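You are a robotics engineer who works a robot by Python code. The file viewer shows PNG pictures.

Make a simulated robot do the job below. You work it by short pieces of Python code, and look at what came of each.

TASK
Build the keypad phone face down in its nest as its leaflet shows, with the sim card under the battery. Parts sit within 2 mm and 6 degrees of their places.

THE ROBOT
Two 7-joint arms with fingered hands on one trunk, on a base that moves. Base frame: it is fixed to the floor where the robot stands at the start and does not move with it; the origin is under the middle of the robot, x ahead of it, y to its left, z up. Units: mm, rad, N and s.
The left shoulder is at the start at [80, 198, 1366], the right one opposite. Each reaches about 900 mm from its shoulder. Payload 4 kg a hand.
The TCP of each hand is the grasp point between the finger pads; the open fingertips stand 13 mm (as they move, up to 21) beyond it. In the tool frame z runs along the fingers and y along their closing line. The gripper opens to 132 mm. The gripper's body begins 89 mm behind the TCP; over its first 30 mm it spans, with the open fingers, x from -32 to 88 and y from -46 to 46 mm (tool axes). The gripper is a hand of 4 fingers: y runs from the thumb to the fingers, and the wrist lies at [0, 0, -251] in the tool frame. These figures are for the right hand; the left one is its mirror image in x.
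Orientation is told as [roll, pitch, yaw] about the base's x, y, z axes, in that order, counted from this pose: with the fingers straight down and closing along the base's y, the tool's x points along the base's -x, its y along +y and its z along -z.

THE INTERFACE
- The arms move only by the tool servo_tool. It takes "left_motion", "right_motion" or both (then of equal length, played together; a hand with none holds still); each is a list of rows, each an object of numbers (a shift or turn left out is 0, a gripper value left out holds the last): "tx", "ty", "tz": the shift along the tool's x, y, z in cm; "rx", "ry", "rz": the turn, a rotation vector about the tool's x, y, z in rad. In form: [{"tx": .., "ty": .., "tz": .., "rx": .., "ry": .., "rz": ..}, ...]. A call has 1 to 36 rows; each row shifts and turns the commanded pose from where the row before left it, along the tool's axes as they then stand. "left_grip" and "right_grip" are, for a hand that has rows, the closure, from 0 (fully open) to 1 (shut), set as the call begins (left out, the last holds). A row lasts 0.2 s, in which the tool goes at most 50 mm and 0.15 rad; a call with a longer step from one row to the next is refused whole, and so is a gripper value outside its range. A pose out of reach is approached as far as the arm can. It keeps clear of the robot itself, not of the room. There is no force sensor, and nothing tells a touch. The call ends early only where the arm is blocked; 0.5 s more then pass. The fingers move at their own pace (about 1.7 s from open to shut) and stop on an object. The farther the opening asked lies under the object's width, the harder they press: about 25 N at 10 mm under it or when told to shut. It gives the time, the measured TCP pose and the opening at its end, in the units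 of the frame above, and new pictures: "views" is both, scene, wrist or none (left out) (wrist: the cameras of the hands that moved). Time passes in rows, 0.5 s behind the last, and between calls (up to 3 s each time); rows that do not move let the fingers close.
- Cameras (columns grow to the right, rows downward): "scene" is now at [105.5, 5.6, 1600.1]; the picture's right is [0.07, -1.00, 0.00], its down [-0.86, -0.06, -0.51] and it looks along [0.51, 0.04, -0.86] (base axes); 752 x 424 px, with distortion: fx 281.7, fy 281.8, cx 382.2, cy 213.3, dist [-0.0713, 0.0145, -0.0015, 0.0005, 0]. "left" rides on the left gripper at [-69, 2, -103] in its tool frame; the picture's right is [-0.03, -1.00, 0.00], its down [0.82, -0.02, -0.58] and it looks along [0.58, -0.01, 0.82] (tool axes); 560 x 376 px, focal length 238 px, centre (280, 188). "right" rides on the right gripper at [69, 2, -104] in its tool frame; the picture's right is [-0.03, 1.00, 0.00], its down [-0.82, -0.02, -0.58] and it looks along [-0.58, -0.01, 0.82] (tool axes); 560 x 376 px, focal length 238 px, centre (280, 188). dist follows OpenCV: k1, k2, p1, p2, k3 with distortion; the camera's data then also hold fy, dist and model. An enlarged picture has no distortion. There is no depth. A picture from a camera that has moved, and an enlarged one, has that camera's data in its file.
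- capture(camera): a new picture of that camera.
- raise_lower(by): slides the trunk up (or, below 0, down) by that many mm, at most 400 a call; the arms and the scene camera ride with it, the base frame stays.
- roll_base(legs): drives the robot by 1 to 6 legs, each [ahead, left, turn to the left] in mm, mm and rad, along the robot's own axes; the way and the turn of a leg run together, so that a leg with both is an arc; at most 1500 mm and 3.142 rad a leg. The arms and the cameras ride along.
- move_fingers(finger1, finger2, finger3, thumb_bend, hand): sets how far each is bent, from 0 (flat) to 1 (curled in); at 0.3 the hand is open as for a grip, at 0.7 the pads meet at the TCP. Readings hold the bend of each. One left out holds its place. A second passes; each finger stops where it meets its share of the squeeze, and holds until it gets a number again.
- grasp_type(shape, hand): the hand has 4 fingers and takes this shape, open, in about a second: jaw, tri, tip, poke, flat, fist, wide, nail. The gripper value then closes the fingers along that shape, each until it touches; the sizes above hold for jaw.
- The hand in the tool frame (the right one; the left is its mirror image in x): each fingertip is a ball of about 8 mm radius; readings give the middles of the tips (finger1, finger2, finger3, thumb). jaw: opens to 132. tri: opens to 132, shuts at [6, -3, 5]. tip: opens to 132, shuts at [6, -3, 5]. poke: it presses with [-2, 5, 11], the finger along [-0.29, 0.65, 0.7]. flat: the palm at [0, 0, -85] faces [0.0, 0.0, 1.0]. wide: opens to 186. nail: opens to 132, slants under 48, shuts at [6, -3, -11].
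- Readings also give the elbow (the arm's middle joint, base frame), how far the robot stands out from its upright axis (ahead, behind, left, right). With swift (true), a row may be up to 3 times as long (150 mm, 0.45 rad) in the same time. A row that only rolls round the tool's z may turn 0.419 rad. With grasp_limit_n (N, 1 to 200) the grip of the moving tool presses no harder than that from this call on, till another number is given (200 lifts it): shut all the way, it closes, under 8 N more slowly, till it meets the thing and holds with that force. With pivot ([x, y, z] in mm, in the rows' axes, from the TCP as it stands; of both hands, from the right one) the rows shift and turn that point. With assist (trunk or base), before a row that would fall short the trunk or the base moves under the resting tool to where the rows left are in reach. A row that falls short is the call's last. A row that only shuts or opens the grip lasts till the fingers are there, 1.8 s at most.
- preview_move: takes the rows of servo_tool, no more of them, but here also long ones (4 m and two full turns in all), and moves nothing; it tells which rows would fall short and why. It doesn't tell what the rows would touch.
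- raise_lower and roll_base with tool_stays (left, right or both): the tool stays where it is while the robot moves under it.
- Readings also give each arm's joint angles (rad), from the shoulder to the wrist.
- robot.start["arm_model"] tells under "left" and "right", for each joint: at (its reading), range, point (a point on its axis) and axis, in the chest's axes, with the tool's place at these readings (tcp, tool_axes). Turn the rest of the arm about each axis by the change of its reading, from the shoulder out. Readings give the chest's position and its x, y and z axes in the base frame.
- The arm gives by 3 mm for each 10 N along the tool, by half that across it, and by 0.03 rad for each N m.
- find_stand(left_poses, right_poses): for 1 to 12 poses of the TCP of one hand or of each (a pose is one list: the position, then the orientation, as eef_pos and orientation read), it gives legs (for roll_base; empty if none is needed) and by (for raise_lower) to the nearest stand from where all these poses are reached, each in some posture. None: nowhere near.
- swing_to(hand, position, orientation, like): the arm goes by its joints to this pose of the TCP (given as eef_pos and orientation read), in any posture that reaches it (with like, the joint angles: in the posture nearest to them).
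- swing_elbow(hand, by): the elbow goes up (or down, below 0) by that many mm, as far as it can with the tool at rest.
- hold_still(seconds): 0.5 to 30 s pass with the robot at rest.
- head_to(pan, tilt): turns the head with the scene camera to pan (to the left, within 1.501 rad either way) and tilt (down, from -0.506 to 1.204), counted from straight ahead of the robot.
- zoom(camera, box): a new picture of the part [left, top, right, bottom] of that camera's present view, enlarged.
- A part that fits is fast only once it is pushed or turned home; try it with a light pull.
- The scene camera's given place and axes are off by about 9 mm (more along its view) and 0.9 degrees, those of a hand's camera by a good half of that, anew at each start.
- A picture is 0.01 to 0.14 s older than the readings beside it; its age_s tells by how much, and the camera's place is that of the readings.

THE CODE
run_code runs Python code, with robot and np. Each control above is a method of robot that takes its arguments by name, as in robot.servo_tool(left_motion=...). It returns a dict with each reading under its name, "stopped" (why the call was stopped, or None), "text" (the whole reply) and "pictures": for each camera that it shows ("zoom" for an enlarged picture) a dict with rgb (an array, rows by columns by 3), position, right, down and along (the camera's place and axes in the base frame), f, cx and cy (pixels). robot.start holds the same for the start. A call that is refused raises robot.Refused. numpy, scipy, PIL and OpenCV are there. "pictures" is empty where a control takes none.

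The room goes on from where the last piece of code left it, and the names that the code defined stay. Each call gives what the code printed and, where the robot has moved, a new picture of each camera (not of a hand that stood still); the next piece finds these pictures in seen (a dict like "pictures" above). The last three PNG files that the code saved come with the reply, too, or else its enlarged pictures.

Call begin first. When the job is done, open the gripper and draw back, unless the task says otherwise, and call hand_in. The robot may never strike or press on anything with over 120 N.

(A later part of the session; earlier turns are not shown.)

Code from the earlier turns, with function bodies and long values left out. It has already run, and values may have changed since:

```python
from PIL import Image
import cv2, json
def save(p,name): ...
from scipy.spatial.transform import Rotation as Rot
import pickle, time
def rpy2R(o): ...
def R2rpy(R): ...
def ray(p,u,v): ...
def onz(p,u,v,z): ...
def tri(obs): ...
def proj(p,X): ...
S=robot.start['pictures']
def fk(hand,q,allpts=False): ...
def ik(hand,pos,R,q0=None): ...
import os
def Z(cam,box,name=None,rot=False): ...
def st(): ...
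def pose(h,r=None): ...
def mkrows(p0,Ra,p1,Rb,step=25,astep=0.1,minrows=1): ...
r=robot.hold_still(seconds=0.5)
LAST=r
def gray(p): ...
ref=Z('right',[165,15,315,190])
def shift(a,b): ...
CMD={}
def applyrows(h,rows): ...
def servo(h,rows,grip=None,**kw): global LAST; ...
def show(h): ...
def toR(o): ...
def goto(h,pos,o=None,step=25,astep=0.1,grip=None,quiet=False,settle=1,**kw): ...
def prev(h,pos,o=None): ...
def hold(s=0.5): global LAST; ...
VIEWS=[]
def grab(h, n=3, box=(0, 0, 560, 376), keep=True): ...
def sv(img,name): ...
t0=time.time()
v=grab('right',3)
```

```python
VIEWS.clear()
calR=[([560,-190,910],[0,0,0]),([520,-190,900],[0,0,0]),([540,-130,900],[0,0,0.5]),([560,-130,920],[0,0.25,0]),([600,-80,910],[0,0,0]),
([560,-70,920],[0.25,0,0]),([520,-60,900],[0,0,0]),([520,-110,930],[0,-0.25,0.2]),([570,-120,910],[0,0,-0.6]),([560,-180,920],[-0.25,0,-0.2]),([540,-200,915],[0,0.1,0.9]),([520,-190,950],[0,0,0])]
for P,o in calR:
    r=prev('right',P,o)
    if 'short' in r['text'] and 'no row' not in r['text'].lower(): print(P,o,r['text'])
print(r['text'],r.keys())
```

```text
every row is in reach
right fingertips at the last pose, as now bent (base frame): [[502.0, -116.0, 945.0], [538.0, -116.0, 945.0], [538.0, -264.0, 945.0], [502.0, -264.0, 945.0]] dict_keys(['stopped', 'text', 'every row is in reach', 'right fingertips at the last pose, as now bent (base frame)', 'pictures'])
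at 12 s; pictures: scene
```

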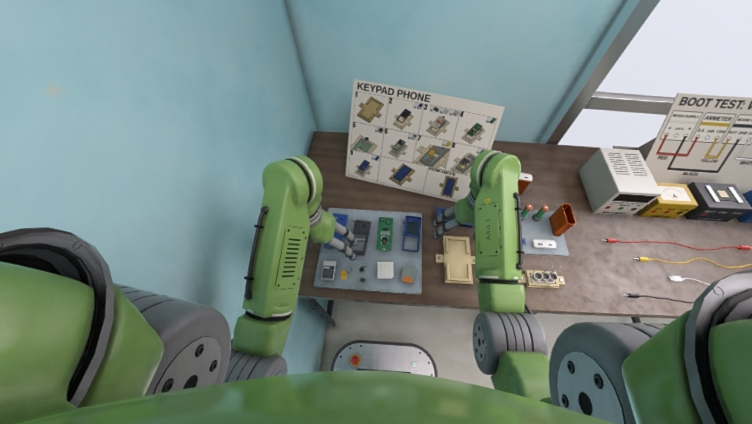

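```python
def ok(h,P,o=None):
    r=prev(h,P,o)
    if 'every row is in reach' not in r['text']: print('NOT OK',P,o,r['text']); return False
    return True
t0=time.time()
for P,o in calR:
    if ok('right',P,o):
        goto('right',P,o); hold(); grab('right',4,box=(0,0,560,282))
print(time.time()-t0)
def sheet(vs,name,cols=3,w=560):
    ims=[cv2.resize(v['img'],(w,int(w*v['img'].shape[0]/v['img'].shape[1])),interpolation=cv2.INTER_AREA) for v in vs]
    while len(ims)%cols: ims.append(ims[0]*0)
    sv(np.vstack([np.hstack(ims[i:i+cols]) for i in range(0,len(ims),cols)]),name)
sheet(VIEWS,'a.png')
```

```text
right [ 558.9 -188.7  909.1] [ 0.     0.    -0.006] w 131.9 | read-cmd [-1.1  1.3 -0.9] [-0.     0.    -0.006]
right [ 518.9 -190.   901.7] [ 0.     0.    -0.006] w 131.9 | read-cmd [-1.1  0.   1.7] [-0.     0.    -0.006]
right [ 541.9 -129.7  900. ] [-0.003  0.003  0.499] w 131.9 | read-cmd [1.9 0.3 0. ] [-0.004  0.001 -0.001]
right [ 560.4 -130.2  920. ] [ 0.     0.256 -0.008] w 131.9 | read-cmd [ 0.4 -0.2 -0. ] [ 0.     0.006 -0.008]
right [599.7 -80.6 909.3] [-0.004  0.004 -0.005] w 131.9 | read-cmd [-0.3 -0.6 -0.7] [-0.004  0.004 -0.005]
right [561.6 -70.5 919. ] [ 0.247  0.003 -0.007] w 131.9 | read-cmd [ 1.6 -0.5 -1. ] [-0.003  0.003 -0.007]
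right [522.2 -58.7 900.3] [-0.002  0.002 -0.009] w 131.9 | read-cmd [2.2 1.3 0.3] [-0.002  0.002 -0.009]
right [ 521.6 -110.   929.4] [-0.001 -0.25   0.194] w 131.9 | read-cmd [ 1.6  0.  -0.6] [-0.001 -0.    -0.006]
right [ 570.1 -120.   909. ] [-0.007  0.007 -0.605] w 131.9 | read-cmd [ 0.1  0.  -1. ] [-0.002  0.01  -0.005]
right [ 557.3 -181.4  920.4] [-0.254  0.004 -0.207] w 131.9 | read-cmd [-2.7 -1.4  0.4] [-0.003  0.005 -0.007]
right [ 538.9 -200.2  914.6] [0.007 0.104 0.897] w 131.9 | read-cmd [-1.1 -0.2 -0.4] [ 0.001  0.008 -0.004]
right [ 518.9 -190.9  948.9] [-0.002  0.006 -0.007] w 131.9 | read-cmd [-1.1 -0.9 -1.1] [-0.002  0.006 -0.007]
103.39018392562866
at 38 s; pictures: scene, right, a.png
```

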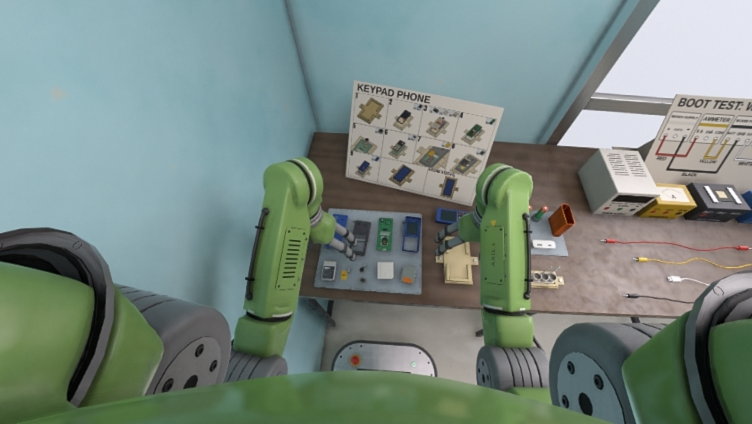

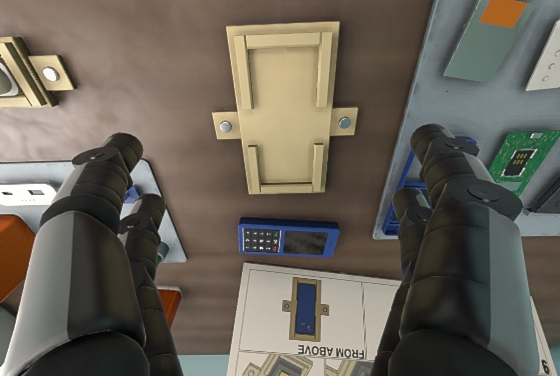

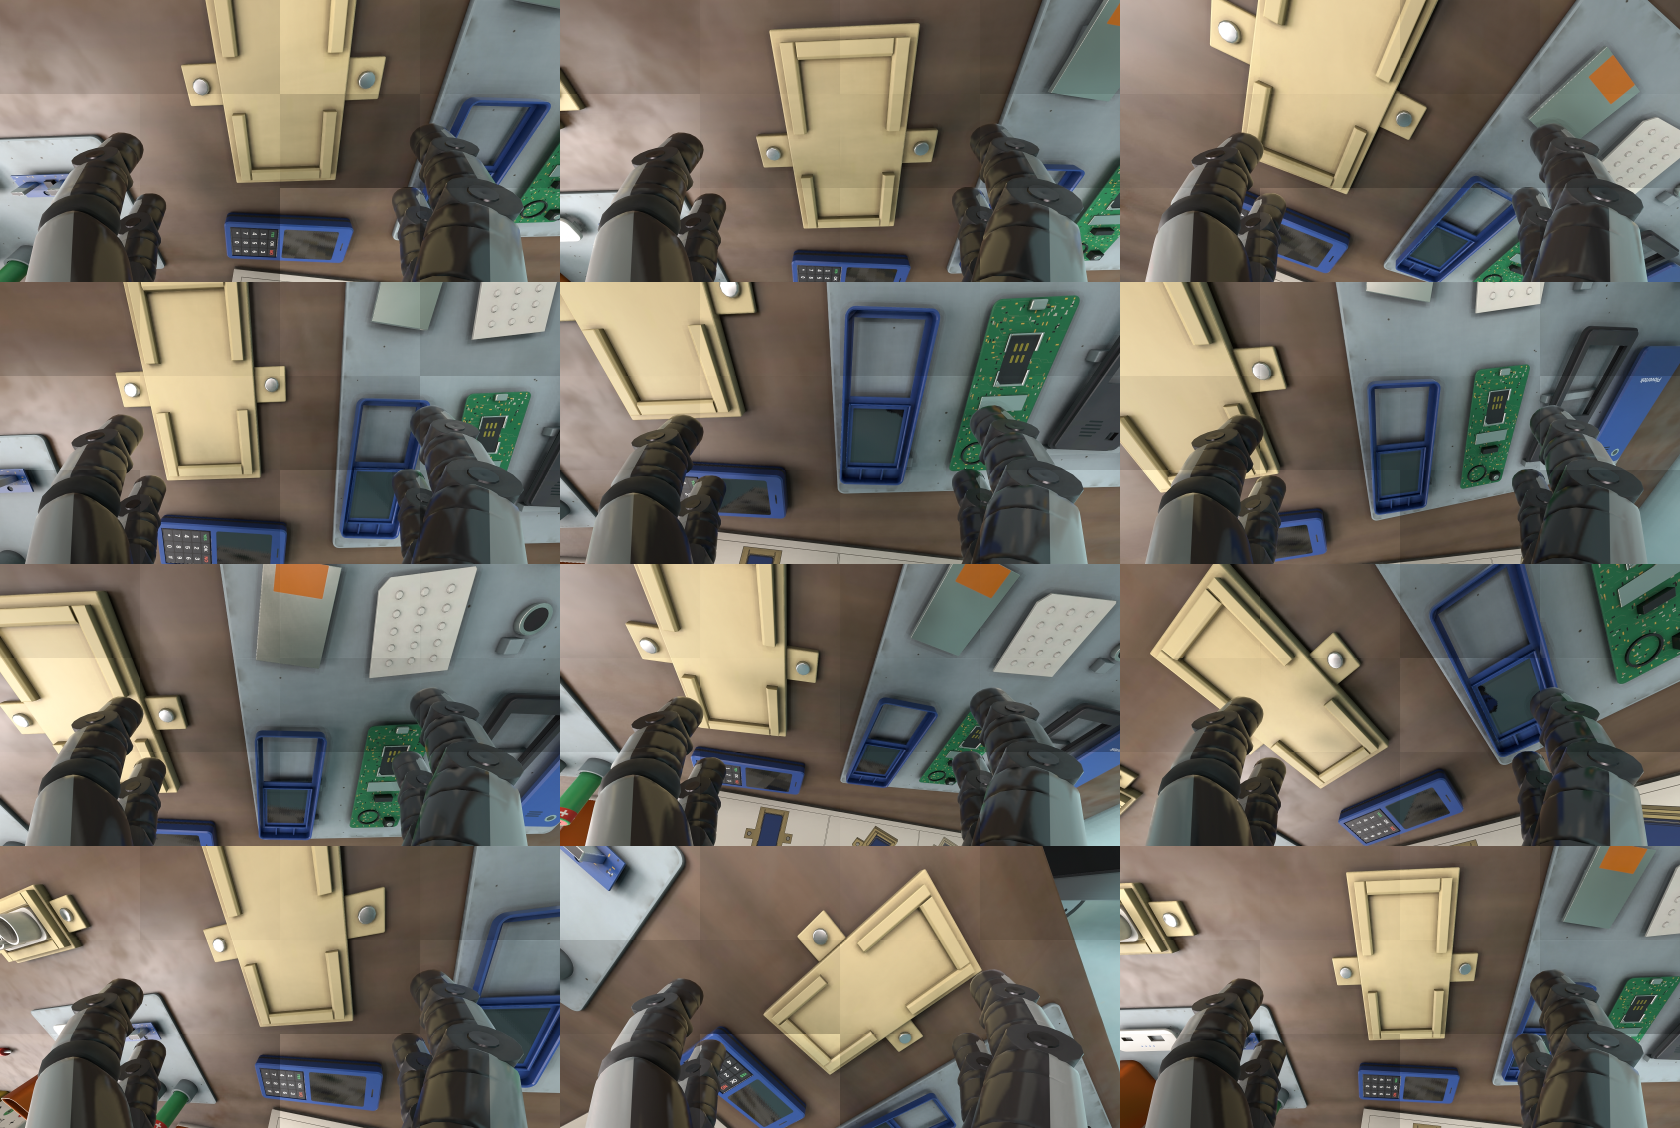

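```python
print('wall',onz(S['left'],241,64,0),onz(S['left'],251,266,0),'table corner',onz(S['left'],104,56,825))
def armpts(h,P,o):
    c=np.array(LAST['chest position']); A=np.array(LAST['chest axes']).T
    q,e=ik(h,A.T@(np.array(P)-c),A.T@toR(o),LAST[h+'_joint angles'])
    return np.round(q,2),round(e,1),(A@fk(h,q,True)[2].T).T+c
calL=[([540,150,910],[0,0,0]),([540,60,910],[0,0,0]),([660,150,915],[0,0,0]),([660,60,915],[0,0,0]),([650,-20,915],[0,0,0.4]),([570,60,915],[0,0,0.8]),
([560,20,915],[0,0,1.57]),([620,60,915],[0,-0.25,1.57]),([560,-80,915],[0,0,1.57]),([560,-150,915],[0,0,1.2]),([580,-170,915],[0,0,0]),([560,-20,920],[0,-0.25,0]),([560,100,920],[0.2,0.2,0])]
for P,o in calL:
    q,e,pts_=armpts('left',P,o); print(P,o,q,e,'max y of arm pts',pts_[2:5,1].max().round())
```

```text
wall [269.797 322.507   0.   ] [-1052.896   340.11      0.   ] table corner [388.443 338.543 825.   ]
[540, 150, 910] [0, 0, 0] [-0.15 -0.51  1.06  1.33  2.23  2.4  -2.34] 0.0 max y of arm pts 209.0
[540, 60, 910] [0, 0, 0] [-0.4  -0.4   1.    1.28  2.22  2.42 -2.1 ] 0.0 max y of arm pts 222.0
[660, 150, 915] [0, 0, 0] [-0.11  0.01  0.85  0.97  2.29  2.31 -2.31] 0.0 max y of arm pts 198.0
[660, 60, 915] [0, 0, 0] [-0.3   0.1   0.78  0.94  2.31  2.29 -2.11] 0.0 max y of arm pts 193.0
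[650, -20, 915] [0, 0, 0.4] [-0.46  0.22  0.66  0.92  2.32  2.27 -1.53] 0.0 max y of arm pts 182.0
[570, 60, 915] [0, 0, 0.8] [-0.37 -0.22  0.84  1.3   2.17  2.49 -1.39] 0.0 max y of arm pts 211.0
[560, 20, 915] [0, 0, 1.57] [-0.47 -0.12  0.69  1.39  2.11  2.56 -0.57] 0.0 max y of arm pts 207.0
[620, 60, 915] [0, -0.25, 1.57] [-0.46  0.11  0.62  1.13  1.86  2.57 -0.67] 0.0 max y of arm pts 190.0
[560, -80, 915] [0, 0, 1.57] [-0.67  0.08  0.62  1.2   2.2   2.44 -0.28] 0.0 max y of arm pts 189.0
[560, -150, 915] [0, 0, 1.2] [-0.78  0.26  0.57  0.99  2.3   2.3  -0.44] 0.0 max y of arm pts 167.0
[580, -170, 915] [0, 0, 0] [-0.79  0.37  0.57  0.81  2.38  2.18 -1.56] 0.0 max y of arm pts 155.0
[560, -20, 920] [0, -0.25, 0] [-0.65 -0.35  0.93  1.33  2.27  2.11 -1.69] 0.0 max y of arm pts 232.0
[560, 100, 920] [0.2, 0.2, 0] [-0.36 -0.19  1.1   0.86  1.82  2.75 -2.47] 0.0 max y of arm pts 209.0
at 38 s; pictures: none, as the robot has not moved
```

```python
PARK_R=([480,-420,980],[0,0,0])
if ok('right',*PARK_R): goto('right',*PARK_R)
CMD['left']=[np.array([477.8,167.0,986.6]),rpy2R([-0.003,0.003,0.008])]
calL=[([540,150,910],[0,0,0]),([560,60,910],[0,0,0]),([670,150,915],[0,0,0]),([670,60,915],[0,0,0]),([660,-20,915],[0,0,0.4]),([580,100,920],[0.1,0.15,0]),([590,60,915],[0,0,0.8]),
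([560,20,915],[0,0,1.57]),([620,60,915],[0,-0.25,1.57]),([560,-80,915],[0,0,1.57]),([560,-150,915],[0,0,1.2]),([600,-170,915],[0,0,0]),([600,-20,920],[0,-0.2,0])]
n0=len(VIEWS)
for P,o in calL:
    if ok('left',P,o):
        goto('left',P,o); hold(); print(LAST['stands out']); grab('left',4,box=(0,0,560,282))
sheet(VIEWS[n0:],'a.png')
```

```text
right [ 478.2 -418.   980.3] [-0.002  0.008 -0.004] w 131.9 | read-cmd [-1.8  2.   0.3] [-0.002  0.008 -0.004]
left [541.1 149.4 911. ] [0.003 0.002 0.   ] w 131.9 | read-cmd [ 1.1 -0.6  1. ] [ 0.003  0.002 -0.   ]
[510.0, 275.0, 275.0, 505.0]
left [559.3  60.2 908.1] [0.003 0.002 0.   ] w 131.9 | read-cmd [-0.7  0.2 -1.9] [ 0.003  0.002 -0.   ]
[528.0, 275.0, 289.0, 505.0]
left [670.1 148.2 913.9] [0.003 0.002 0.   ] w 131.9 | read-cmd [ 0.1 -1.8 -1.1] [ 0.003  0.002 -0.   ]
[637.0, 275.0, 275.0, 505.0]
left [669.6  59.7 914. ] [0.003 0.002 0.   ] w 131.9 | read-cmd [-0.4 -0.3 -1. ] [ 0.003  0.002 -0.   ]
[637.0, 275.0, 281.0, 505.0]
left [661.  -19.5 915.2] [ 0.008 -0.001  0.403] w 131.9 | read-cmd [1.  0.5 0.2] [0.008 0.002 0.003]
[623.0, 275.0, 287.0, 505.0]
left [579.8  98.4 919.1] [0.106 0.15  0.   ] w 131.9 | read-cmd [-0.2 -1.6 -0.9] [ 0.006 -0.    -0.001]
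[565.0, 275.0, 282.0, 505.0]
left [589.8  58.7 915.4] [ 0.004 -0.006  0.8  ] w 131.9 | read-cmd [-0.2 -1.3  0.4] [ 0.007 -0.001  0.   ]
[541.0, 275.0, 284.0, 505.0]
left [559.5  19.6 914.8] [ 0.001 -0.001  1.569] w 131.9 | read-cmd [-0.5 -0.4 -0.2] [ 0.001  0.001 -0.001]
[516.0, 275.0, 288.0, 505.0]
left [618.6  59.2 916.5] [ 0.    -0.256  1.569] w 131.9 | read-cmd [-1.4 -0.8  1.5] [ 0.006 -0.    -0.001]
[575.0, 275.0, 288.0, 505.0]
left [559.4 -81.3 915.1] [ 0.004 -0.004  1.568] w 131.9 | read-cmd [-0.6 -1.3  0.1] [ 0.004  0.004 -0.002]
[513.0, 275.0, 292.0, 505.0]
left [ 559.  -148.9  914.6] [ 0.003 -0.003  1.199] w 131.9 | read-cmd [-1.   1.1 -0.4] [ 0.004  0.002 -0.001]
[517.0, 275.0, 292.0, 505.0]
left [ 599.6 -168.6  914.3] [0.005 0.005 0.   ] w 131.9 | read-cmd [-0.4  1.4 -0.7] [ 0.005  0.005 -0.   ]
[565.0, 275.0, 292.0, 505.0]
left [598.8 -17.7 920.9] [ 0.003 -0.196 -0.001] w 131.9 | read-cmd [-1.2  2.3  0.9] [ 0.003  0.004 -0.   ]
[538.0, 275.0, 290.0, 505.0]
at 72 s; pictures: scene, right, left, a.png
```

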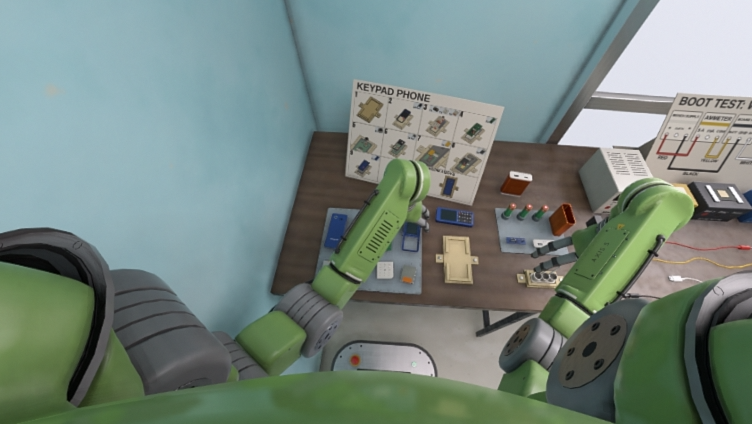

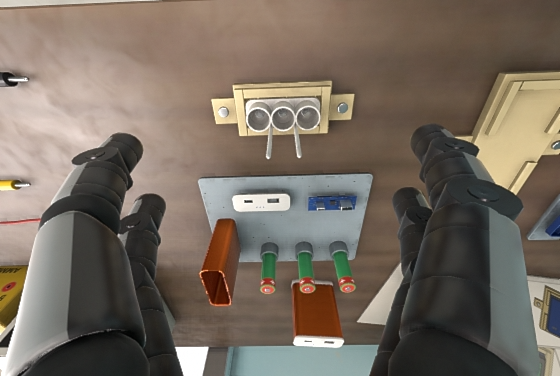

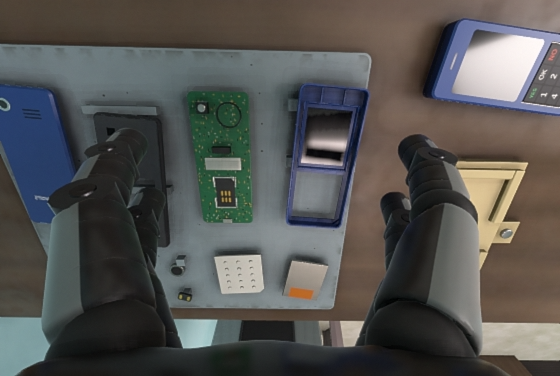

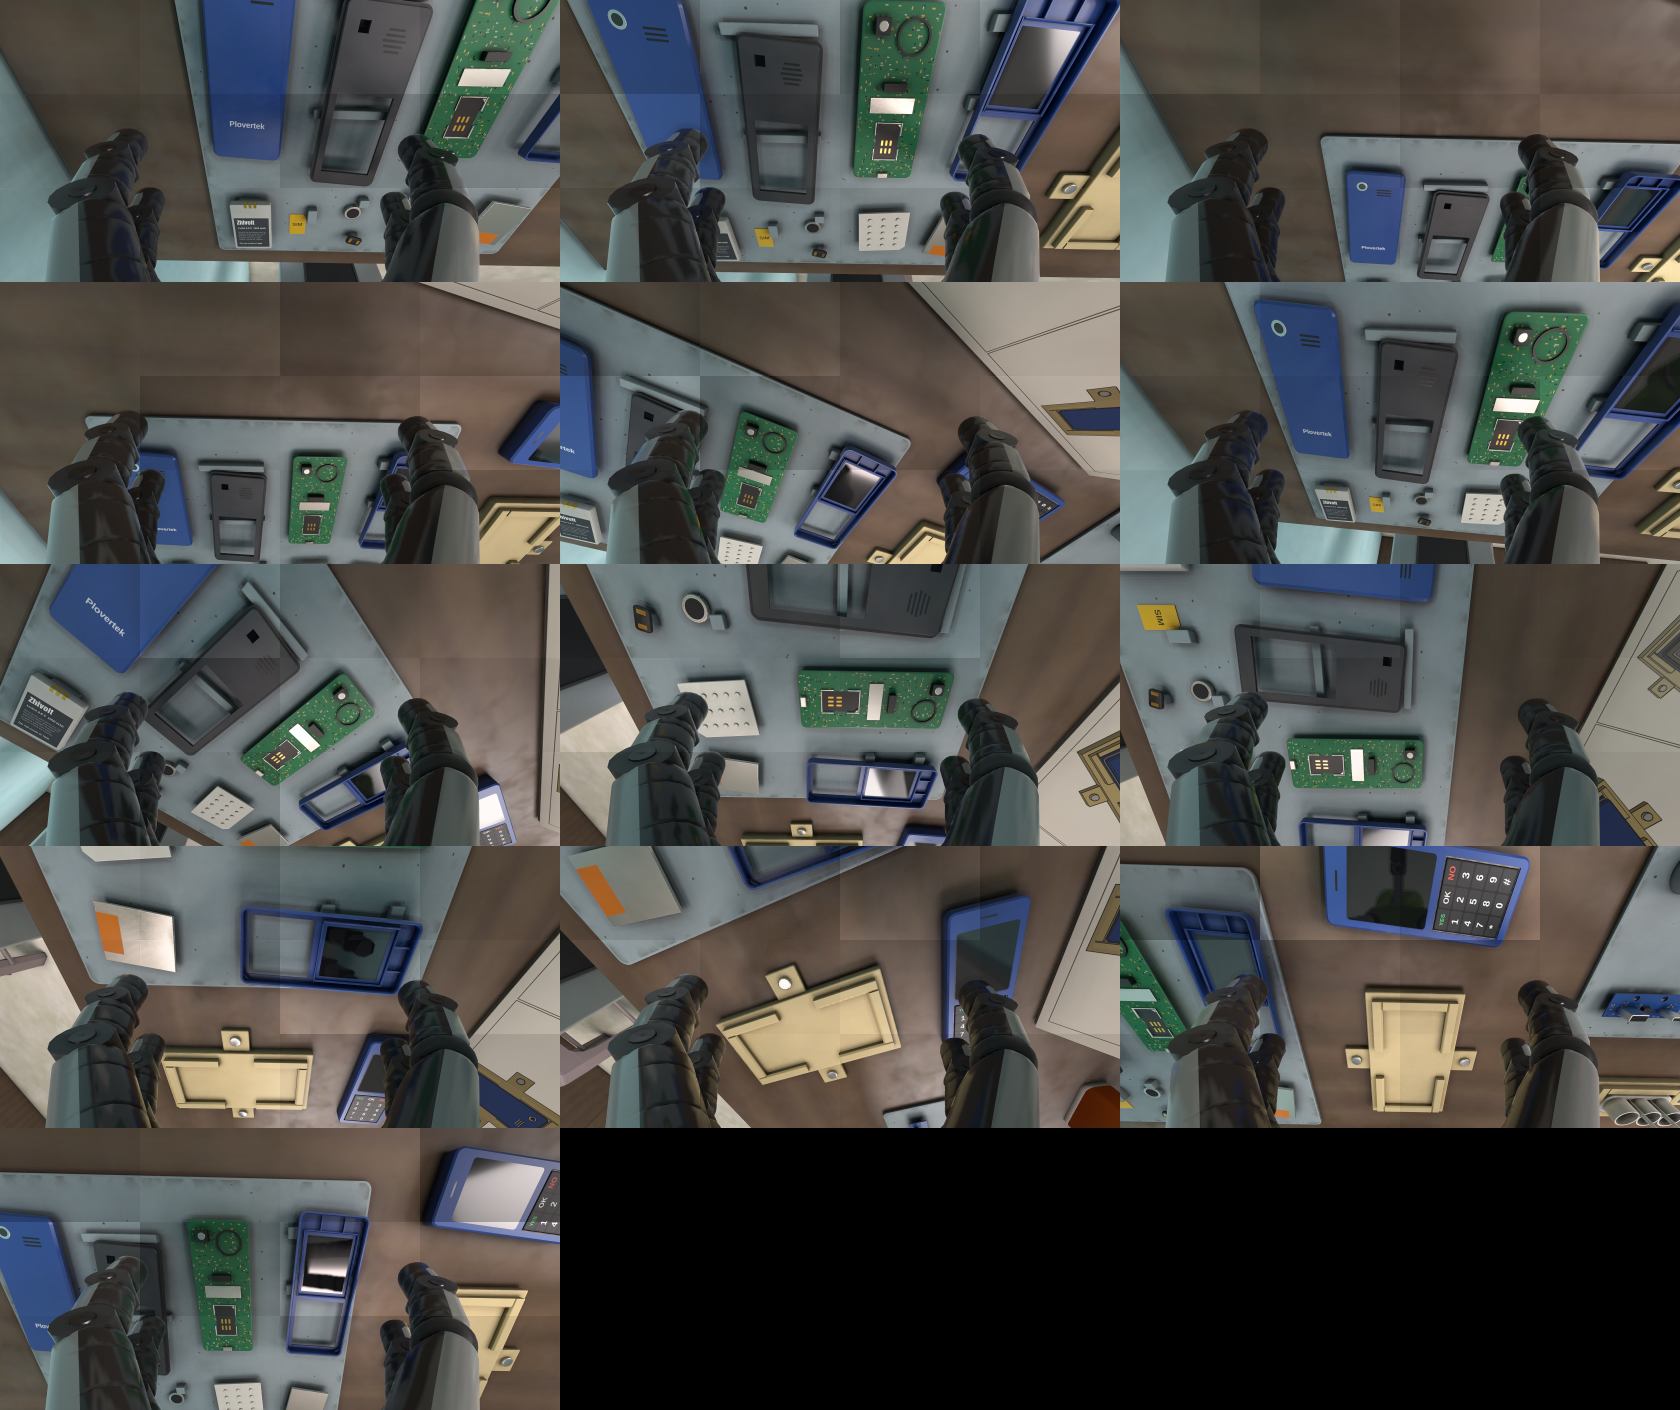

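```python
def equalize(img):
    H,W=img.shape[:2]; ny,nx=H//376,W//560
    if nx*ny==1: return img
    f=img.astype(np.float32)+2; out=np.zeros_like(f)
    for c in range(3):
        A=[];b=[]
        for j in range(ny):
            for i in range(nx):
                k=j*nx+i
                if i+1<nx:
                    a1=f[j*376:(j+1)*376,(i+1)*560-2,c];a2=f[j*376:(j+1)*376,(i+1)*560+1,c]
                    r=np.zeros(nx*ny);r[k]=1;r[k+1]=-1;A.append(r);b.append(np.median(np.log(a2/a1)))
                if j+1<ny:
                    a1=f[(j+1)*376-2,i*560:(i+1)*560,c];a2=f[(j+1)*376+1,i*560:(i+1)*560,c]
                    r=np.zeros(nx*ny);r[k]=1;r[k+nx]=-1;A.append(r);b.append(np.median(np.log(a2/a1)))
        A.append(np.ones(nx*ny));b.append(0)
        g=np.exp(np.linalg.lstsq(np.array(A),np.array(b),rcond=None)[0])
        for j in range(ny):
            for i in range(nx): out[j*376:(j+1)*376,i*560:(i+1)*560,c]=f[j*376:(j+1)*376,i*560:(i+1)*560,c]*g[j*nx+i]
    return np.clip(out-2,0,255).astype(np.uint8)
for v in VIEWS: v['img']=equalize(v['img'])
def Kmat(v): f,cx,cy=v['K']; return np.array([[f,0,cx],[0,f,cy],[0,0,1.]])
def pj(v,X):
    Xc=(np.atleast_2d(X)-v['t'])@v['R']; f,cx,cy=v['K']
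    return np.stack([f*Xc[:,0]/Xc[:,2]+cx,f*Xc[:,1]/Xc[:,2]+cy],-1)
def rays(v,uv):
    uv=np.atleast_2d(uv); f,cx,cy=v['K']
    d=np.stack([(uv[:,0]-cx)/f,(uv[:,1]-cy)/f,np.ones(len(uv))],-1)@v['R'].T
    return d/np.linalg.norm(d,axis=1,keepdims=True)
def bp(v,uv,z):
    d=rays(v,uv); return v['t']+d*((z-v['t'][2])/d[:,2])[:,None]
def planeH(v,O,eu,ev):
    # ortho pixel (i,j) -> image ; point = O+i*eu+j*ev
    return Kmat(v)@v['R'].T@np.array([eu,ev,np.array(O)-v['t']]).T
def ortho(v,x1,y1,z,nx,ny,res,img=None,flags=cv2.INTER_LINEAR):
    # picture up = +x, left = +y ; top-left pixel at (x1,y1)
    H=planeH(v,[x1,y1,z],[0,-res,0],[-res,0,0])
    return cv2.warpPerspective(v['img'] if img is None else img,H,(int(ny/res),int(nx/res)),flags=flags|cv2.WARP_INVERSE_MAP),H
# finger mask (native px, right cam; mirrored for the left)
def fmask(v):
    m=np.full((376*4,560*4),255,np.uint8)
    if v['h']=='right':
        polys=[[(0,376),(22,260),(38,210),(68,150),(105,126),(146,132),(148,188),(170,195),(168,270),(190,376)],[(560,376),(530,215),(520,180),(482,143),(445,118),(408,122),(405,183),(388,190),(395,270),(368,376)]]
    else:
        polys=[[(38,376),(40,200),(80,143),(112,123),(152,126),(150,183),(168,190),(165,270),(185,376)],[(490,376),(484,210),(462,150),(435,128),(395,130),(398,188),(377,195),(378,270),(352,376)]]
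    for p_ in polys: cv2.fillPoly(m,[np.array(p_,np.int32)*4],0)
    f,cx,cy=v['K']; s=f/(237.9*4)
    M=np.array([[s,0,cx-s*(280*4-0.5)],[0,s,cy-s*(188*4-0.5)]])
    return cv2.warpAffine(m,M,v['img'].shape[1::-1],flags=cv2.INTER_NEAREST)
sift=cv2.SIFT_create(nfeatures=6000,contrastThreshold=0.02,edgeThreshold=8)
GX,GY,GR=860.,280.,0.22
def feats(v,mask=None,z=832):
    g=cv2.cvtColor(v['img'],cv2.COLOR_RGB2GRAY)
    o,H=ortho(v,GX,GY,z,450,680,GR,img=cv2.GaussianBlur(g,(0,0),0.7))
    m,_=ortho(v,GX,GY,z,450,680,GR,img=fmask(v) if mask is None else mask,flags=cv2.INTER_NEAREST)
    m=cv2.erode(m,np.ones((21,21),np.uint8))
    kp=sift.detect(o,m)
    kp=[k for k in kp if k.size<22]
    u={}
    for k in kp: k.angle=0; u[(round(k.pt[0],1),round(k.pt[1],1))]=k
    kp,des=sift.compute(o,list(u.values()))
    if des is None: v['xy']=np.zeros((0,2));v['uv']=np.zeros((0,2));v['des']=np.zeros((0,128),np.float32);return
    pt=np.array([k.pt for k in kp])-0.25
    uv=cv2.perspectiveTransform(pt[None],H)[0]
    v['xy']=np.stack([GX-pt[:,1]*GR,GY-pt[:,0]*GR],-1); v['uv']=uv
    des=np.sqrt(des/(des.sum(1,keepdims=True)+1e-6)); v['des']=des.astype(np.float32)
t0=time.time()
for v in VIEWS: feats(v)
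print([len(v['uv']) for v in VIEWS],time.time()-t0, os.cpu_count())
def match(a,b,gate=22,ratio=0.8):
    if len(a['uv'])<3 or len(b['uv'])<3: return np.zeros((0,2),int)
    D=np.sqrt(np.maximum(2-2*a['des']@b['des'].T,0))
    dist=np.linalg.norm(a['xy'][:,None]-b['xy'][None],axis=2)
    D[dist>gate]=2
    j=D.argmin(1); d1=D[np.arange(len(j)),j]; D2=D.copy(); D2[np.arange(len(j)),j]=2; d2=D2.min(1)
    i=np.where((d1<0.5)&(d1<ratio*d2)&(D.argmin(0)[j]==np.arange(len(j))))[0]
    return np.stack([i,j[i]],-1)
MT={}
for i in range(len(VIEWS)):
    for j in range(i+1,len(VIEWS)):
        m=match(VIEWS[i],VIEWS[j])
        if len(m)>=5: MT[i,j]=m
print(len(MT),time.time()-t0); print({k:len(m) for k,m in MT.items() if len(m)>30})
```

```text
[377, 329, 434, 617, 590, 785, 563, 794, 699, 321, 261, 565, 788, 817, 204, 624, 735, 837, 1011, 788, 712, 396, 217, 551, 787] 224.3775656223297 2
199 232.0362892150879
{(0, 1): 97, (0, 2): 54, (0, 3): 120, (0, 5): 54, (0, 7): 80, (0, 8): 54, (0, 9): 154, (0, 10): 54, (0, 11): 127, (1, 7): 60, (1, 9): 83, (1, 10): 51, (1, 11): 122, (2, 3): 47, (2, 5): 72, (2, 7): 99, (2, 8): 33, (2, 11): 34, (3, 4): 128, (3, 5): 147, (3, 6): 48, (3, 8): 116, (3, 9): 131, (3, 11): 172, (3, 22): 32, (4, 5): 220, (4, 6): 88, (4, 8): 76, (4, 11): 105, (4, 24): 82, (5, 6): 205, (5, 7): 121, (5, 8): 132, (5, 11): 147, (5, 24): 33, (6, 7): 112, (6, 8): 94, (6, 11): 49, (7, 8): 70, (7, 9): 45, (7, 11): 70, (8, 9): 132, (8, 21): 96, (9, 11): 119, (10, 11): 51, (12, 13): 244, (12, 17): 255, (12, 18): 361, (12, 19): 215, (12, 20): 234, (13, 15): 228, (13, 16): 225, (13, 17): 327, (13, 18): 322, (13, 19): 289, (13, 20): 324, (13, 24): 271, (14, 15): 41, (14, 17): 68, (14, 18): 42, (15, 16): 333, (15, 17): 241, (15, 18): 282, (15, 20): 136, (15, 24): 243, (16, 17): 226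, (16, 18): 55, (16, 24): 266, (17, 18): 388, (17, 19): 229, (17, 20): 278, (17, 24): 251, (18, 19): 305, (18, 20): 363, (18, 24): 276, (19, 20): 315, (19, 24): 42, (20, 24): 51, (21, 24): 50, (23, 24): 51}
at 72 s; pictures: none, as the robot has not moved
```

```python
import scipy.sparse as sp, scipy.sparse.linalg as spl
def logR(R): return Rot.from_matrix(R).as_rotvec()
def expR(w): return Rot.from_rotvec(w).as_matrix()
GIVEN={}
for h in ('left','right'):
    vs=[v for v in VIEWS if v['h']==h]
    ts=np.array([v['tcp'][1].T@(v['tr']-v['tcp'][0]) for v in vs]); Rs=Rot.from_matrix([v['tcp'][1].T@v['Rr'] for v in vs])
    GIVEN[h]=(ts.mean(0),Rs.mean().as_matrix()); print(h,ts.mean(0),ts.std(0),(Rs*Rs.mean().inv()).as_rotvec().std(0)*1e3)
def tcp_est(v):
    t,R=GIVEN[v['h']]; R2=v['Rr']@R.T; R1=v['tcp'][1]
    Rm=R1@expR(0.5*logR(R1.T@R2)); p2=v['tr']-Rm@t
    return 0.5*(p2+v['tcp'][0]),Rm
HE={h:(GIVEN[h][0].copy(),GIVEN[h][1].copy()) for h in GIVEN}
def triang(vs,uvs):
    A=np.zeros((3,3));b=np.zeros(3)
    for v,uv in zip(vs,uvs):
        d=rays(v,uv)[0];M=np.eye(3)-np.outer(d,d);A+=M;b+=M@v['t']
    return np.linalg.solve(A+1e-9*np.eye(3),b)
def epi_err(a,b,m):
    da=rays(a,a['uv'][m[:,0]]);db=rays(b,b['uv'][m[:,1]]); n=np.cross(da,db); n/=np.linalg.norm(n,axis=1,keepdims=True)
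    return n@(b['t']-a['t'])
def tracks(filt):
    par={}
    def find(x):
        while par.setdefault(x,x)!=x: par[x]=par[par[x]]; x=par[x]
        return x
    for (i,j),m in MT.items():
        for a,b in filt(i,j,m): par[find((i,a))]=find((j,b))
    g={}
    for x in list(par): g.setdefault(find(x),[]).append(x)
    return [t for t in g.values() if len({i for i,_ in t})==len(t) and len(t)>=2]
def f0(i,j,m):
    if len(m)<12: return []
    a,b=VIEWS[i],VIEWS[j]
    H,inl=cv2.findHomography(a['xy'][m[:,0]],b['xy'][m[:,1]],cv2.RANSAC,2.0)
    return m[inl[:,0]>0] if inl is not None and inl.sum()>=10 else []
def skew(w):
    z=np.zeros(len(w)); return np.stack([np.stack([z,-w[:,2],w[:,1]],-1),np.stack([w[:,2],z,-w[:,0]],-1),np.stack([-w[:,1],w[:,0],z],-1)],1)
def BA(T,iters=12,c=1.5,sig=0.8):
    nv=len(VIEWS)
    X=np.array([triang([VIEWS[i] for i,_ in t],[VIEWS[i]['uv'][k] for i,k in t]) for t in T])
    good=(X[:,2]>780)&(X[:,2]<1000); T=[t for t,g in zip(T,good) if g]; X=X[good]
    vi=np.array([i for t in T for i,_ in t]); pi=np.array([n for n,t in enumerate(T) for _ in t]); uv=np.array([VIEWS[i]['uv'][k] for t in T for i,k in t])
    Ks=np.array([v['K'] for v in VIEWS]); hs=['left','right']; TE=[tcp_est(v) for v in VIEWS]
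    for it in range(iters):
        Rs=np.array([v['R'] for v in VIEWS])[vi]; ts=np.array([v['t'] for v in VIEWS])[vi]; K=Ks[vi]
        Xc=np.einsum('nji,nj->ni',Rs,X[pi]-ts); r=K[:,:1]*Xc[:,:2]/Xc[:,2:]+K[:,1:]-uv
        e=np.linalg.norm(r,axis=1); cc=c*max(1,8-it*1.5); w=1/np.sqrt(1+(e/cc)**2)/sig
        D=np.zeros((len(e),2,3)); D[:,0,0]=D[:,1,1]=K[:,0]/Xc[:,2]; D[:,:,2]=-K[:,:1]*Xc[:,:2]/Xc[:,2:]**2; D*=w[:,None,None]
        JX=D@Rs.transpose(0,2,1); Jw=D@skew(Xc)
        J=np.concatenate([-JX,Jw,JX],2); cols=np.concatenate([vi[:,None]*6+np.arange(6),nv*6+12+pi[:,None]*3+np.arange(3)],1)
        N=nv*6+12+3*len(X)
        A=sp.csr_matrix((J.ravel(),(np.repeat(np.arange(2*len(e)),9),np.repeat(cols,2,0).ravel())),shape=(2*len(e),N))
        def prior(x):
            out=[]
            for n,v in enumerate(VIEWS):
                k=hs.index(v['h']); d=x[nv*6+6*k:nv*6+6*k+6]; th=HE[v['h']][0]+d[:3]; Rh=HE[v['h']][1]@expR(d[3:])
                Rt=v['R']@expR(x[6*n+3:6*n+6])@Rh.T; pt=v['t']+x[6*n:6*n+3]-Rt@th
                out+=[(pt-TE[n][0])/0.6,logR(Rt@TE[n][1].T)/0.002]
            for k,h in enumerate(hs):
                d=x[nv*6+6*k:nv*6+6*k+6]; out+=[(HE[h][0]+d[:3]-GIVEN[h][0])/4,logR(GIVEN[h][1].T@HE[h][1]@expR(d[3:]))/0.008]
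            return np.concatenate(out)
        x0=np.zeros(nv*6+12); p0=prior(x0)
        if it%4==0: Jp=np.array([(prior(x0+1e-5*np.eye(len(x0))[k])-p0)/1e-5 for k in range(len(x0))]).T
        A2=sp.hstack([sp.csr_matrix(Jp),sp.csr_matrix((len(p0),3*len(X)))])
        Af=sp.vstack([A,A2]).tocsc(); rf=np.r_[(r*w[:,None]).ravel(),p0]
        dx=spl.spsolve((Af.T@Af+1e-4*sp.eye(N)).tocsc(),-Af.T@rf)
        for n,v in enumerate(VIEWS): v['t']=v['t']+dx[6*n:6*n+3]; v['R']=v['R']@expR(dx[6*n+3:6*n+6])
        for k,h in enumerate(hs): d=dx[nv*6+6*k:nv*6+6*k+6]; HE[h]=(HE[h][0]+d[:3],HE[h][1]@expR(d[3:]))
        X=X+dx[nv*6+12:].reshape(-1,3)
    print('pts',len(X),'obs',len(e),'median err',np.median(e).round(2),'inl',(e<2).mean().round(3),'prior rms',np.sqrt((p0[:nv*6].reshape(-1,6)**2).mean(0)))
    for h in hs: print(h,HE[h][0],'d',HE[h][0]-GIVEN[h][0],np.degrees(logR(GIVEN[h][1].T@HE[h][1])))
    return T,X,vi,pi,e,p0
t0=time.time()
T=tracks(f0); res=BA(T); print(time.time()-t0)
def f1(i,j,m): return m[np.abs(epi_err(VIEWS[i],VIEWS[j],m))<0.4]
T=tracks(f1); res=BA(T); print(time.time()-t0)
print(np.round(res[5][:len(VIEWS)*6].reshape(-1,6)*[.6,.6,.6,2,2,2],1))
print([int(((res[2]==n)&(res[4]<2)).sum()) for n in range(len(VIEWS))])
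```

```text
left [ -69.435    2.031 -104.062] [0.941 0.893 0.722] [0.844 1.096 0.975]
right [  69.021    1.216 -103.93 ] [0.858 0.9   0.596] [0.742 1.413 0.943]
pts 1877 obs 7051 median err 0.2 inl 0.971 prior rms [0.744 0.592 0.527 0.465 0.264 0.321]
left [ -71.953   -1.246 -108.896] d [-2.517 -3.278 -4.834] [0.396 0.067 0.145]
right [  67.856    3.363 -100.855] d [-1.165  2.148  3.075] [-0.084 -0.122  0.178]
16.17766761779785
pts 1926 obs 7492 median err 0.19 inl 0.975 prior rms [0.727 0.575 0.515 0.395 0.26  0.306]
left [ -71.913   -1.213 -108.876] d [-2.478 -3.244 -4.815] [0.407 0.079 0.143]
right [  67.954    3.381 -100.798] d [-1.067  2.165  3.132] [-0.113 -0.128  0.175]
33.68327856063843
[[ 1.  -0.3  0.3  1.1 -0.6 -0.5]
 [ 0.  -0.1 -0.   1.4  0.   0. ]
 [-0.3 -0.5  0.1  0.6  0.5 -0.7]
 [ 0.  -0.2  0.4 -2.1  0.4  1.1]
 [ 0.1 -0.1  0.6  0.5  0.9 -0.9]
 [-0.5  0.5  0.  -0.7  0.5 -0.2]
 [-0.4 -0.  -0.6 -0.  -0.1 -0.1]
 [-0.2 -0.3 -0.3 -0.   0.9 -0.4]
 [ 0.3  0.1 -0.  -0.6 -0.4 -0. ]
 [ 0.6  0.3 -0.6 -0.4  0.   0.3]
 [ 0.2  0.1 -0.3  1.3 -0.4  0.5]
 [-0.2  0.2  0.2 -0.6 -0.1  1.2]
 [ 0.2 -0.2 -0.3  0.7 -0.  -0.3]
 [ 0.8 -0.8 -0.2  0.6 -0.3 -0.5]
 [ 0.3  0.3  0.3 -0.7 -0.3  0.3]
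 [-0.6  0.3  0.   0.5  0.1 -0. ]
 [-0.5 -0.7 -0.1 -0.5 -0.8  1.1]
 [-0.1  0.2  0.4 -1.3 -1.  -1.1]
 [-0.3 -0.2  0.3 -0.2  0.1 -0.3]
 [ 0.5  0.4  0.4 -0.1 -0.   0.1]
 [ 0.3  0.1 -0.2 -0.2  0.6  0.3]
 [-0.1  0.3 -0.2  0.2  0.2  0.7]
 [-0.9  0.4 -0.2 -0.7  0.4  0. ]
 [-0.3 -0.2 -0.2  0.3  1.1  0.6]
 [-0.   0.4  0.2 -0.2 -0.4 -1. ]]
[234, 136, 128, 317, 284, 437, 245, 221, 307, 198, 70, 326, 449, 470, 84, 398, 390, 519, 629, 376, 444, 120, 46, 37, 441]
at 72 s; pictures: none, as the robot has not moved
```

```python
T,X,vi,pi,e,_=res
emax=np.zeros(len(X)); np.maximum.at(emax,pi,e); cnt=np.bincount(pi)
good=(emax<1.2)&(cnt>=3)
import matplotlib; matplotlib.use('Agg'); import matplotlib.pyplot as plt
fig,ax=plt.subplots(2,1,figsize=(13,13),height_ratios=[2,1])
s_=ax[0].scatter(-X[good,1],X[good,0],c=X[good,2],s=8,vmin=820,vmax=850,cmap='nipy_spectral'); ax[0].axis('equal'); plt.colorbar(s_); ax[0].grid()
ax[1].scatter(-X[good,1],X[good,2],s=4,c=X[good,0]); ax[1].set_ylim(815,855); ax[1].set_yticks(range(816,855,2)); ax[1].grid()
plt.tight_layout(); plt.savefig('a.png',dpi=90); plt.close()
pickle.dump(dict(VIEWS=VIEWS,HE=HE,GIVEN=GIVEN,res=res),open('cal.pkl','wb'))
```

```text
Traceback (most recent call last):
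  File "code19", line 5, in <module>
    import matplotlib; matplotlib.use('Agg'); import matplotlib.pyplot as plt
    ^^^^^^^^^^^^^^^^^
ModuleNotFoundError: No module named 'matplotlib'
at 72 s; pictures: none, as the robot has not moved
```

```python
pickle.dump(dict(VIEWS=VIEWS,HE=HE,GIVEN=GIVEN,res=res),open('cal.pkl','wb'))
def top(v,c,z,size=(130,70),res=0.1,grid=10,gain=1.0,yaw=0.0,label=''):
    # metric top view centred at c; up=+x (turned by yaw), left=+y
    nx,ny=size; ex=np.array([np.cos(yaw),np.sin(yaw),0]); ey=np.array([-np.sin(yaw),np.cos(yaw),0])
    O=np.array([c[0],c[1],z])+ex*nx/2+ey*ny/2
    H=planeH(v,O,-res*ey,-res*ex)
    o=cv2.warpPerspective(v['img'],H,(int(round(ny/res)),int(round(nx/res))),flags=cv2.INTER_CUBIC|cv2.WARP_INVERSE_MAP)
    if gain!=1: o=(255*(o/255.)**(1/gain)).astype(np.uint8)
    o=np.ascontiguousarray(o)
    if grid:
        ov=o.copy()
        cx_,cy_=(c[0],c[1]) if yaw==0 else (0,0)
        for x in np.arange(np.ceil((cx_-nx/2)/grid)*grid,cx_+nx/2,grid):
            j=int(round((cx_+nx/2-x)/res)); cv2.line(ov,(0,j),(o.shape[1],j),(255,255,0),1); cv2.putText(o,'%g'%x,(1,j-2),0,0.4,(255,0,0),1); cv2.putText(ov,'%g'%x,(1,j-2),0,0.4,(255,0,0),1)
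        for y in np.arange(np.ceil((cy_-ny/2)/grid)*grid,cy_+ny/2,grid):
            i=int(round((cy_+ny/2-y)/res)); cv2.line(ov,(i,0),(i,o.shape[0]),(255,255,0),1); cv2.putText(o,'%g'%y,(i+1,11),0,0.4,(255,0,0),1); cv2.putText(ov,'%g'%y,(i+1,11),0,0.4,(255,0,0),1)
        o=cv2.addWeighted(o,0.7,ov,0.3,0)
    cv2.putText(o,'v%s z%.1f %s'%(v['id'],z,label),(3,o.shape[0]-6),0,0.5,(255,255,255),1)
    return o
Xg=X[good]
for nm,(x0,x1,y0,y1) in dict(cover=(570,690,150,215),mid=(560,680,80,135),board=(575,690,10,55),front=(580,700,-75,-25),batt=(470,530,160,205),keys=(490,540,0,45),nest=(480,620,-230,-160),sample=(640,720,-250,-130),matfar=(690,720,-80,230),matmid=(535,565,-80,230),matnear=(450,475,-80,230)).items():
    s_=Xg[(Xg[:,0]>x0)&(Xg[:,0]<x1)&(Xg[:,1]>y0)&(Xg[:,1]<y1)]
    if len(s_): print(nm,len(s_),np.percentile(s_[:,2],[5,25,50,75,95]).round(1))
    if nm.startswith('mat'): print(s_.round(1).tolist())
sv(top(VIEWS[13],(590,75),830,(260,340),0.22,grid=20),'a.png')
```

```text
cover 9 [857.4 863.9 864.  864.  864. ]
mid 16 [853.2 853.2 866.  866.2 866.5]
board 287 [861.  861.2 861.2 861.3 862. ]
front 16 [853.3 861.8 864.  864.1 864.3]
batt 16 [865.8 866.4 866.4 866.5 866.6]
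keys 54 [861.  861.2 861.3 861.4 863.1]
nest 8 [858.8 861.4 862.7 863.3 863.4]
sample 126 [863.3 863.7 863.7 863.8 863.9]
[]
matmid 267 [861.1 861.2 861.3 861.4 864.1]
[[545.4, -47.4, 853.4], [546.0, -47.4, 853.5], [544.7, -47.5, 853.5], [553.5, 3.3, 861.3], [551.4, 2.9, 861.3], [550.7, 2.9, 861.3], [552.5, 2.8, 861.3], [556.1, 8.5, 861.3], [552.7, 6.7, 861.3], [553.1, 4.9, 861.3], [549.9, 2.8, 861.3], [558.7, 64.6, 853.3], [536.7, 41.8, 861.2], [539.0, 41.6, 861.4], [538.4, 41.7, 861.2], [535.1, 41.5, 861.3], [540.9, 41.3, 861.3], [536.6, 41.0, 861.4], [541.4, 40.5, 861.3], [540.5, 40.5, 861.2], [546.8, 39.4, 861.2], [546.2, 39.1, 861.1], [547.5, 39.0, 861.2], [549.7, 38.0, 861.2], [553.0, 37.7, 861.4], [538.9, 37.5, 861.2], [538.3, 37.7, 861.0], [535.1, 37.5, 861.2], [552.9, 37.2, 861.2], [553.3, 36.3, 861.5], [541.6, 36.3, 861.2], [540.7, 35.6, 860.9], [541.4, 34.3, 861.3], [538.3, 33.2, 861.7], [537.5, 33.1, 861.1], [538.9, 32.8, 861.2], [550.7, 31.5, 862.4], [558.9, 31.5, 862.4], [541.0, 32.3, 861.2], [538.2, 31.8, 861.3], [545.7, 31.5, 861.3], [549.4, 28.0, 862.0], [549.4, 26.4, 862.0], [545.2, 26.8, 861.2], [557.9, 26.5, 861.3], [544.8, 25.9, 861.3], [539.7, 24.4, 862.3], [544.2, 25.1, 861.3], [540.4, 24.2, 861.4], [543.4, 23.6, 861.2], [543.6, 22.0, 861.2], [538.4, 19.7, 863.4], [535.4, 19.6, 862.9], [537.6, 17.3, 861.2], [550.2, 15.8, 862.2], [551.5, 15.9, 862.1], [549.8, 15.6, 861.8], [542.3, 13.5, 861.2], [543.8, 13.3, 861.3], [536.3, 13.0, 861.3], [543.8, 12.6, 861.2], [543.3, 10.9, 861.0], [542.7, 10.0, 861.4], [543.1, 9.5, 861.3], [540.0, 9.2, 861.3], [542.5, 9.0, 861.3], [537.6, 7.6, 861.2], [543.9, 7.1, 861.2], [544.4, 4.8, 861.3], [545.0, 4.8, 861.3], [544.3, 3.8, 861.3], [543.8, 3.8, 861.3], [542.0, 2.8, 861.3], [543.9, 2.8, 861.3], [541.4, 2.7, 861.2],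 [558.5, 32.1, 862.5], [564.1, 32.4, 861.0], [541.4, 31.6, 861.2], [545.7, 30.5, 861.3], [536.1, 20.2, 863.5], [542.7, 22.1, 861.3], [547.8, 14.2, 861.2], [549.4, 11.6, 861.2], [540.3, 10.0, 861.3], [538.3, 7.4, 861.3], [538.7, 6.6, 861.2], [538.1, 6.5, 861.2], [543.5, 24.8, 861.2], [535.5, 13.0, 861.2], [542.7, 11.6, 861.3], [537.7, 41.9, 861.2], [559.7, 41.1, 861.2], [540.9, 39.8, 861.3], [538.8, 39.8, 861.3], [543.4, 39.0, 861.2], [540.1, 31.6, 861.3], [548.6, 27.7, 861.4], [545.8, 27.7, 861.3], [564.0, 26.5, 861.2], [561.7, 26.5, 861.3], [559.9, 25.0, 861.2], [564.1, 23.6, 861.2], [561.7, 23.5, 861.3], [559.9, 22.0, 861.2], [536.0, 19.9, 863.1], [564.0, 20.5, 861.2], [561.8, 20.4, 861.3], [537.6, 18.2, 861.2], [564.0, 15.0, 861.2], [562.6, 14.0, 861.3], [559.7, 13.0, 861.2], [561.2, 11.5, 861.3], [562.1, 11.0, 861.2], [561.7, 9.7, 861.3], [550.7, 8.1, 861.3], [544.4, 8.0, 861.2], [551.4, 7.9, 861.3], [554.6, 7.5, 861.3], [552.5, 5.8, 861.3], [537.8, 5.7, 861.3], [545.5, 4.1, 861.3], [553.4, 4.1, 861.3], [563.8, 12.3, 861.2], [543.3, 22.5, 861.5], [555.9, 7.9, 861.1], [538.7, 16.6, 861.4], [552.5, 8.1, 861.3], [552.5, 2.2, 861.2], [564.1, 32.2, 861.4], [563.6, 31.5, 861.2], [563.9, 26.5, 861.3], [561.8, 26.5, 861.3], [559.8, 24.9, 861.3], [559.9, 21.9, 861.3], [550.4, 14.5, 862.2], [543.8, 13.3, 861.2], [564.7, 12.3, 861.2], [542.8, 11.5, 861.2], [549.4, 11.5, 861.3], [543.3, 10.8, 861.4], [560.9, 10.0, 861.3], [562.3, 9.7, 861.2], [556.1, 8.6, 861.3], [557.9, 8.3, 861.4], [552.5, 8.1, 861.2], [552.2, 8.0, 861.2], [544.3, 7.9, 861.2], [537.6, 7.5, 861.3], [538.3, 7.4, 861.2], [538.8, 6.5, 861.2], [538.1, 6.6, 861.3], [545.6, 4.1, 861.2], [550.7, 3.0, 861.3], [549.9, 2.9, 861.2], [542.0, 2.8, 861.3], [543.9, 2.7, 861.4], [554.1, 2.4, 861.3], [551.5, 2.0, 861.2], [558.6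, 179.5, 864.1], [556.3, 178.9, 864.1], [557.8, 178.6, 864.1], [555.6, 176.3, 864.0], [558.6, 176.0, 864.2], [556.5, 173.9, 864.1], [557.4, 171.6, 864.2], [555.4, 170.9, 864.1], [556.8, 170.8, 863.9], [557.2, 169.9, 864.1], [556.3, 168.3, 864.2], [555.6, 166.6, 864.1], [555.0, 165.8, 864.1], [556.8, 165.6, 864.1], [557.1, 164.7, 864.2], [556.1, 164.7, 864.2], [554.8, 163.7, 864.1], [557.0, 163.6, 864.1], [556.1, 162.9, 864.2], [555.7, 162.4, 863.8], [555.2, 159.9, 864.1], [554.5, 159.2, 864.1], [557.4, 159.0, 864.1], [555.6, 158.6, 864.1], [554.4, 157.6, 864.1], [556.5, 157.5, 864.1], [555.5, 157.4, 863.9], [559.7, 41.0, 861.2], [558.2, 32.0, 862.1], [547.8, 14.2, 861.3], [554.3, 162.4, 864.3], [561.9, 12.5, 861.5], [547.2, 10.0, 861.3], [557.0, 3.7, 861.2], [549.7, 2.4, 861.6], [541.0, 2.3, 861.4], [550.5, 15.0, 861.8], [547.6, 3.3, 861.3], [536.8, 41.8, 861.4], [542.3, 40.5, 861.1], [546.1, 39.0, 861.2], [541.2, 37.9, 861.3], [541.8, 35.3, 861.3], [540.9, 33.7, 861.4], [538.5, 33.5, 861.3], [539.8, 32.4, 861.3], [558.8, 32.3, 861.6], [541.4, 31.5, 861.3], [545.7, 30.5, 861.3], [549.9, 30.3, 862.1], [541.5, 29.1, 861.2], [541.9, 28.1, 861.3], [544.2, 24.9, 861.2], [540.2, 25.0, 861.4], [544.9, 24.6, 861.2], [538.6, 16.0, 861.3], [542.3, 13.6, 861.3], [554.6, 7.3, 861.1], [542.8, 35.2, 861.1], [537.5, 33.0, 861.3], [545.4, 32.5, 861.1], [537.4, 29.5, 861.3], [540.4, 24.3, 861.3], [555.5, 43.0, 861.4], [536.8, 42.5, 861.4], [535.6, 42.2, 861.2], [549.1, 38.1, 861.3], [538.2, 37.5, 861.4], [535.7, 37.4, 861.0], [553.4, 36.5, 861.2], [555.8, 33.5, 861.2], [541.4, 30.9, 861.3], [545.7, 29.7, 861.1], [543.0, 26.6, 861.2], [541.6, 26.6, 861.4], [539.6, 23.5, 861.0], [546.1, 19.7, 861.4], [539.6, 37.5, 861.1], [539.1, 33.6, 861.3], [550.4, 31.3, 862.1], [544.7, 19.7, 861.4], [538.7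, 19.8, 863.2], [535.6, 13.0, 861.3], [542.7, 2.8, 861.2], [537.0, 13.0, 861.1], [556.1, 7.1, 861.2], [557.0, 160.1, 863.9], [554.0, 160.1, 864.3], [550.4, 204.2, 852.9], [556.8, 179.6, 864.1], [555.0, 32.9, 862.0], [545.2, 19.8, 861.1], [562.4, 13.9, 861.3], [547.5, 9.6, 861.3], [559.8, 8.4, 861.2], [562.5, 5.8, 861.3], [556.9, 43.0, 861.2], [556.2, 43.0, 861.3], [537.5, 40.9, 861.3], [555.8, 162.1, 864.1], [540.4, 36.5, 861.3], [538.7, 34.2, 861.3], [544.6, 12.9, 861.2], [546.7, 38.7, 861.2], [553.0, 37.9, 861.2], [540.7, 35.3, 861.4], [550.2, 32.0, 862.1], [543.5, 24.6, 861.3], [543.4, 23.7, 861.4]]
matnear 41 [853.9 854.1 866.3 866.4 866.5]
[[457.9, 139.0, 853.2], [468.6, 134.3, 854.1], [456.8, 133.6, 854.1], [457.7, 131.8, 854.0], [455.5, 131.8, 854.1], [457.7, 130.9, 854.0], [456.0, 130.6, 854.1], [458.2, 129.9, 854.0], [457.3, 129.1, 854.1], [458.3, 128.2, 854.1], [455.4, 126.7, 853.9], [458.3, 126.4, 854.1], [457.8, 125.1, 854.0], [455.6, 125.1, 854.0], [458.4, 123.8, 854.2], [455.5, 123.5, 853.9], [473.1, 182.7, 866.4], [467.8, 181.3, 866.4], [471.5, 180.9, 866.4], [462.9, 180.6, 866.3], [463.3, 179.2, 866.3], [467.8, 179.1, 866.4], [469.3, 178.5, 866.3], [473.3, 178.1, 866.4], [471.4, 177.0, 866.4], [470.8, 176.2, 866.4], [472.2, 176.2, 866.5], [467.7, 176.1, 866.4], [463.1, 175.9, 866.5], [468.0, 174.1, 866.4], [471.2, 173.4, 866.5], [463.0, 172.1, 866.4], [463.5, 170.6, 866.4], [471.9, 169.3, 866.5], [468.1, 167.5, 866.5], [472.9, 164.6, 866.7], [463.2, 158.4, 866.4], [474.7, 155.7, 867.4], [462.3, 178.1, 866.0], [467.6, 44.3, 853.4], [471.1, 174.9, 866.5]]
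at 72 s; pictures: a.png
```

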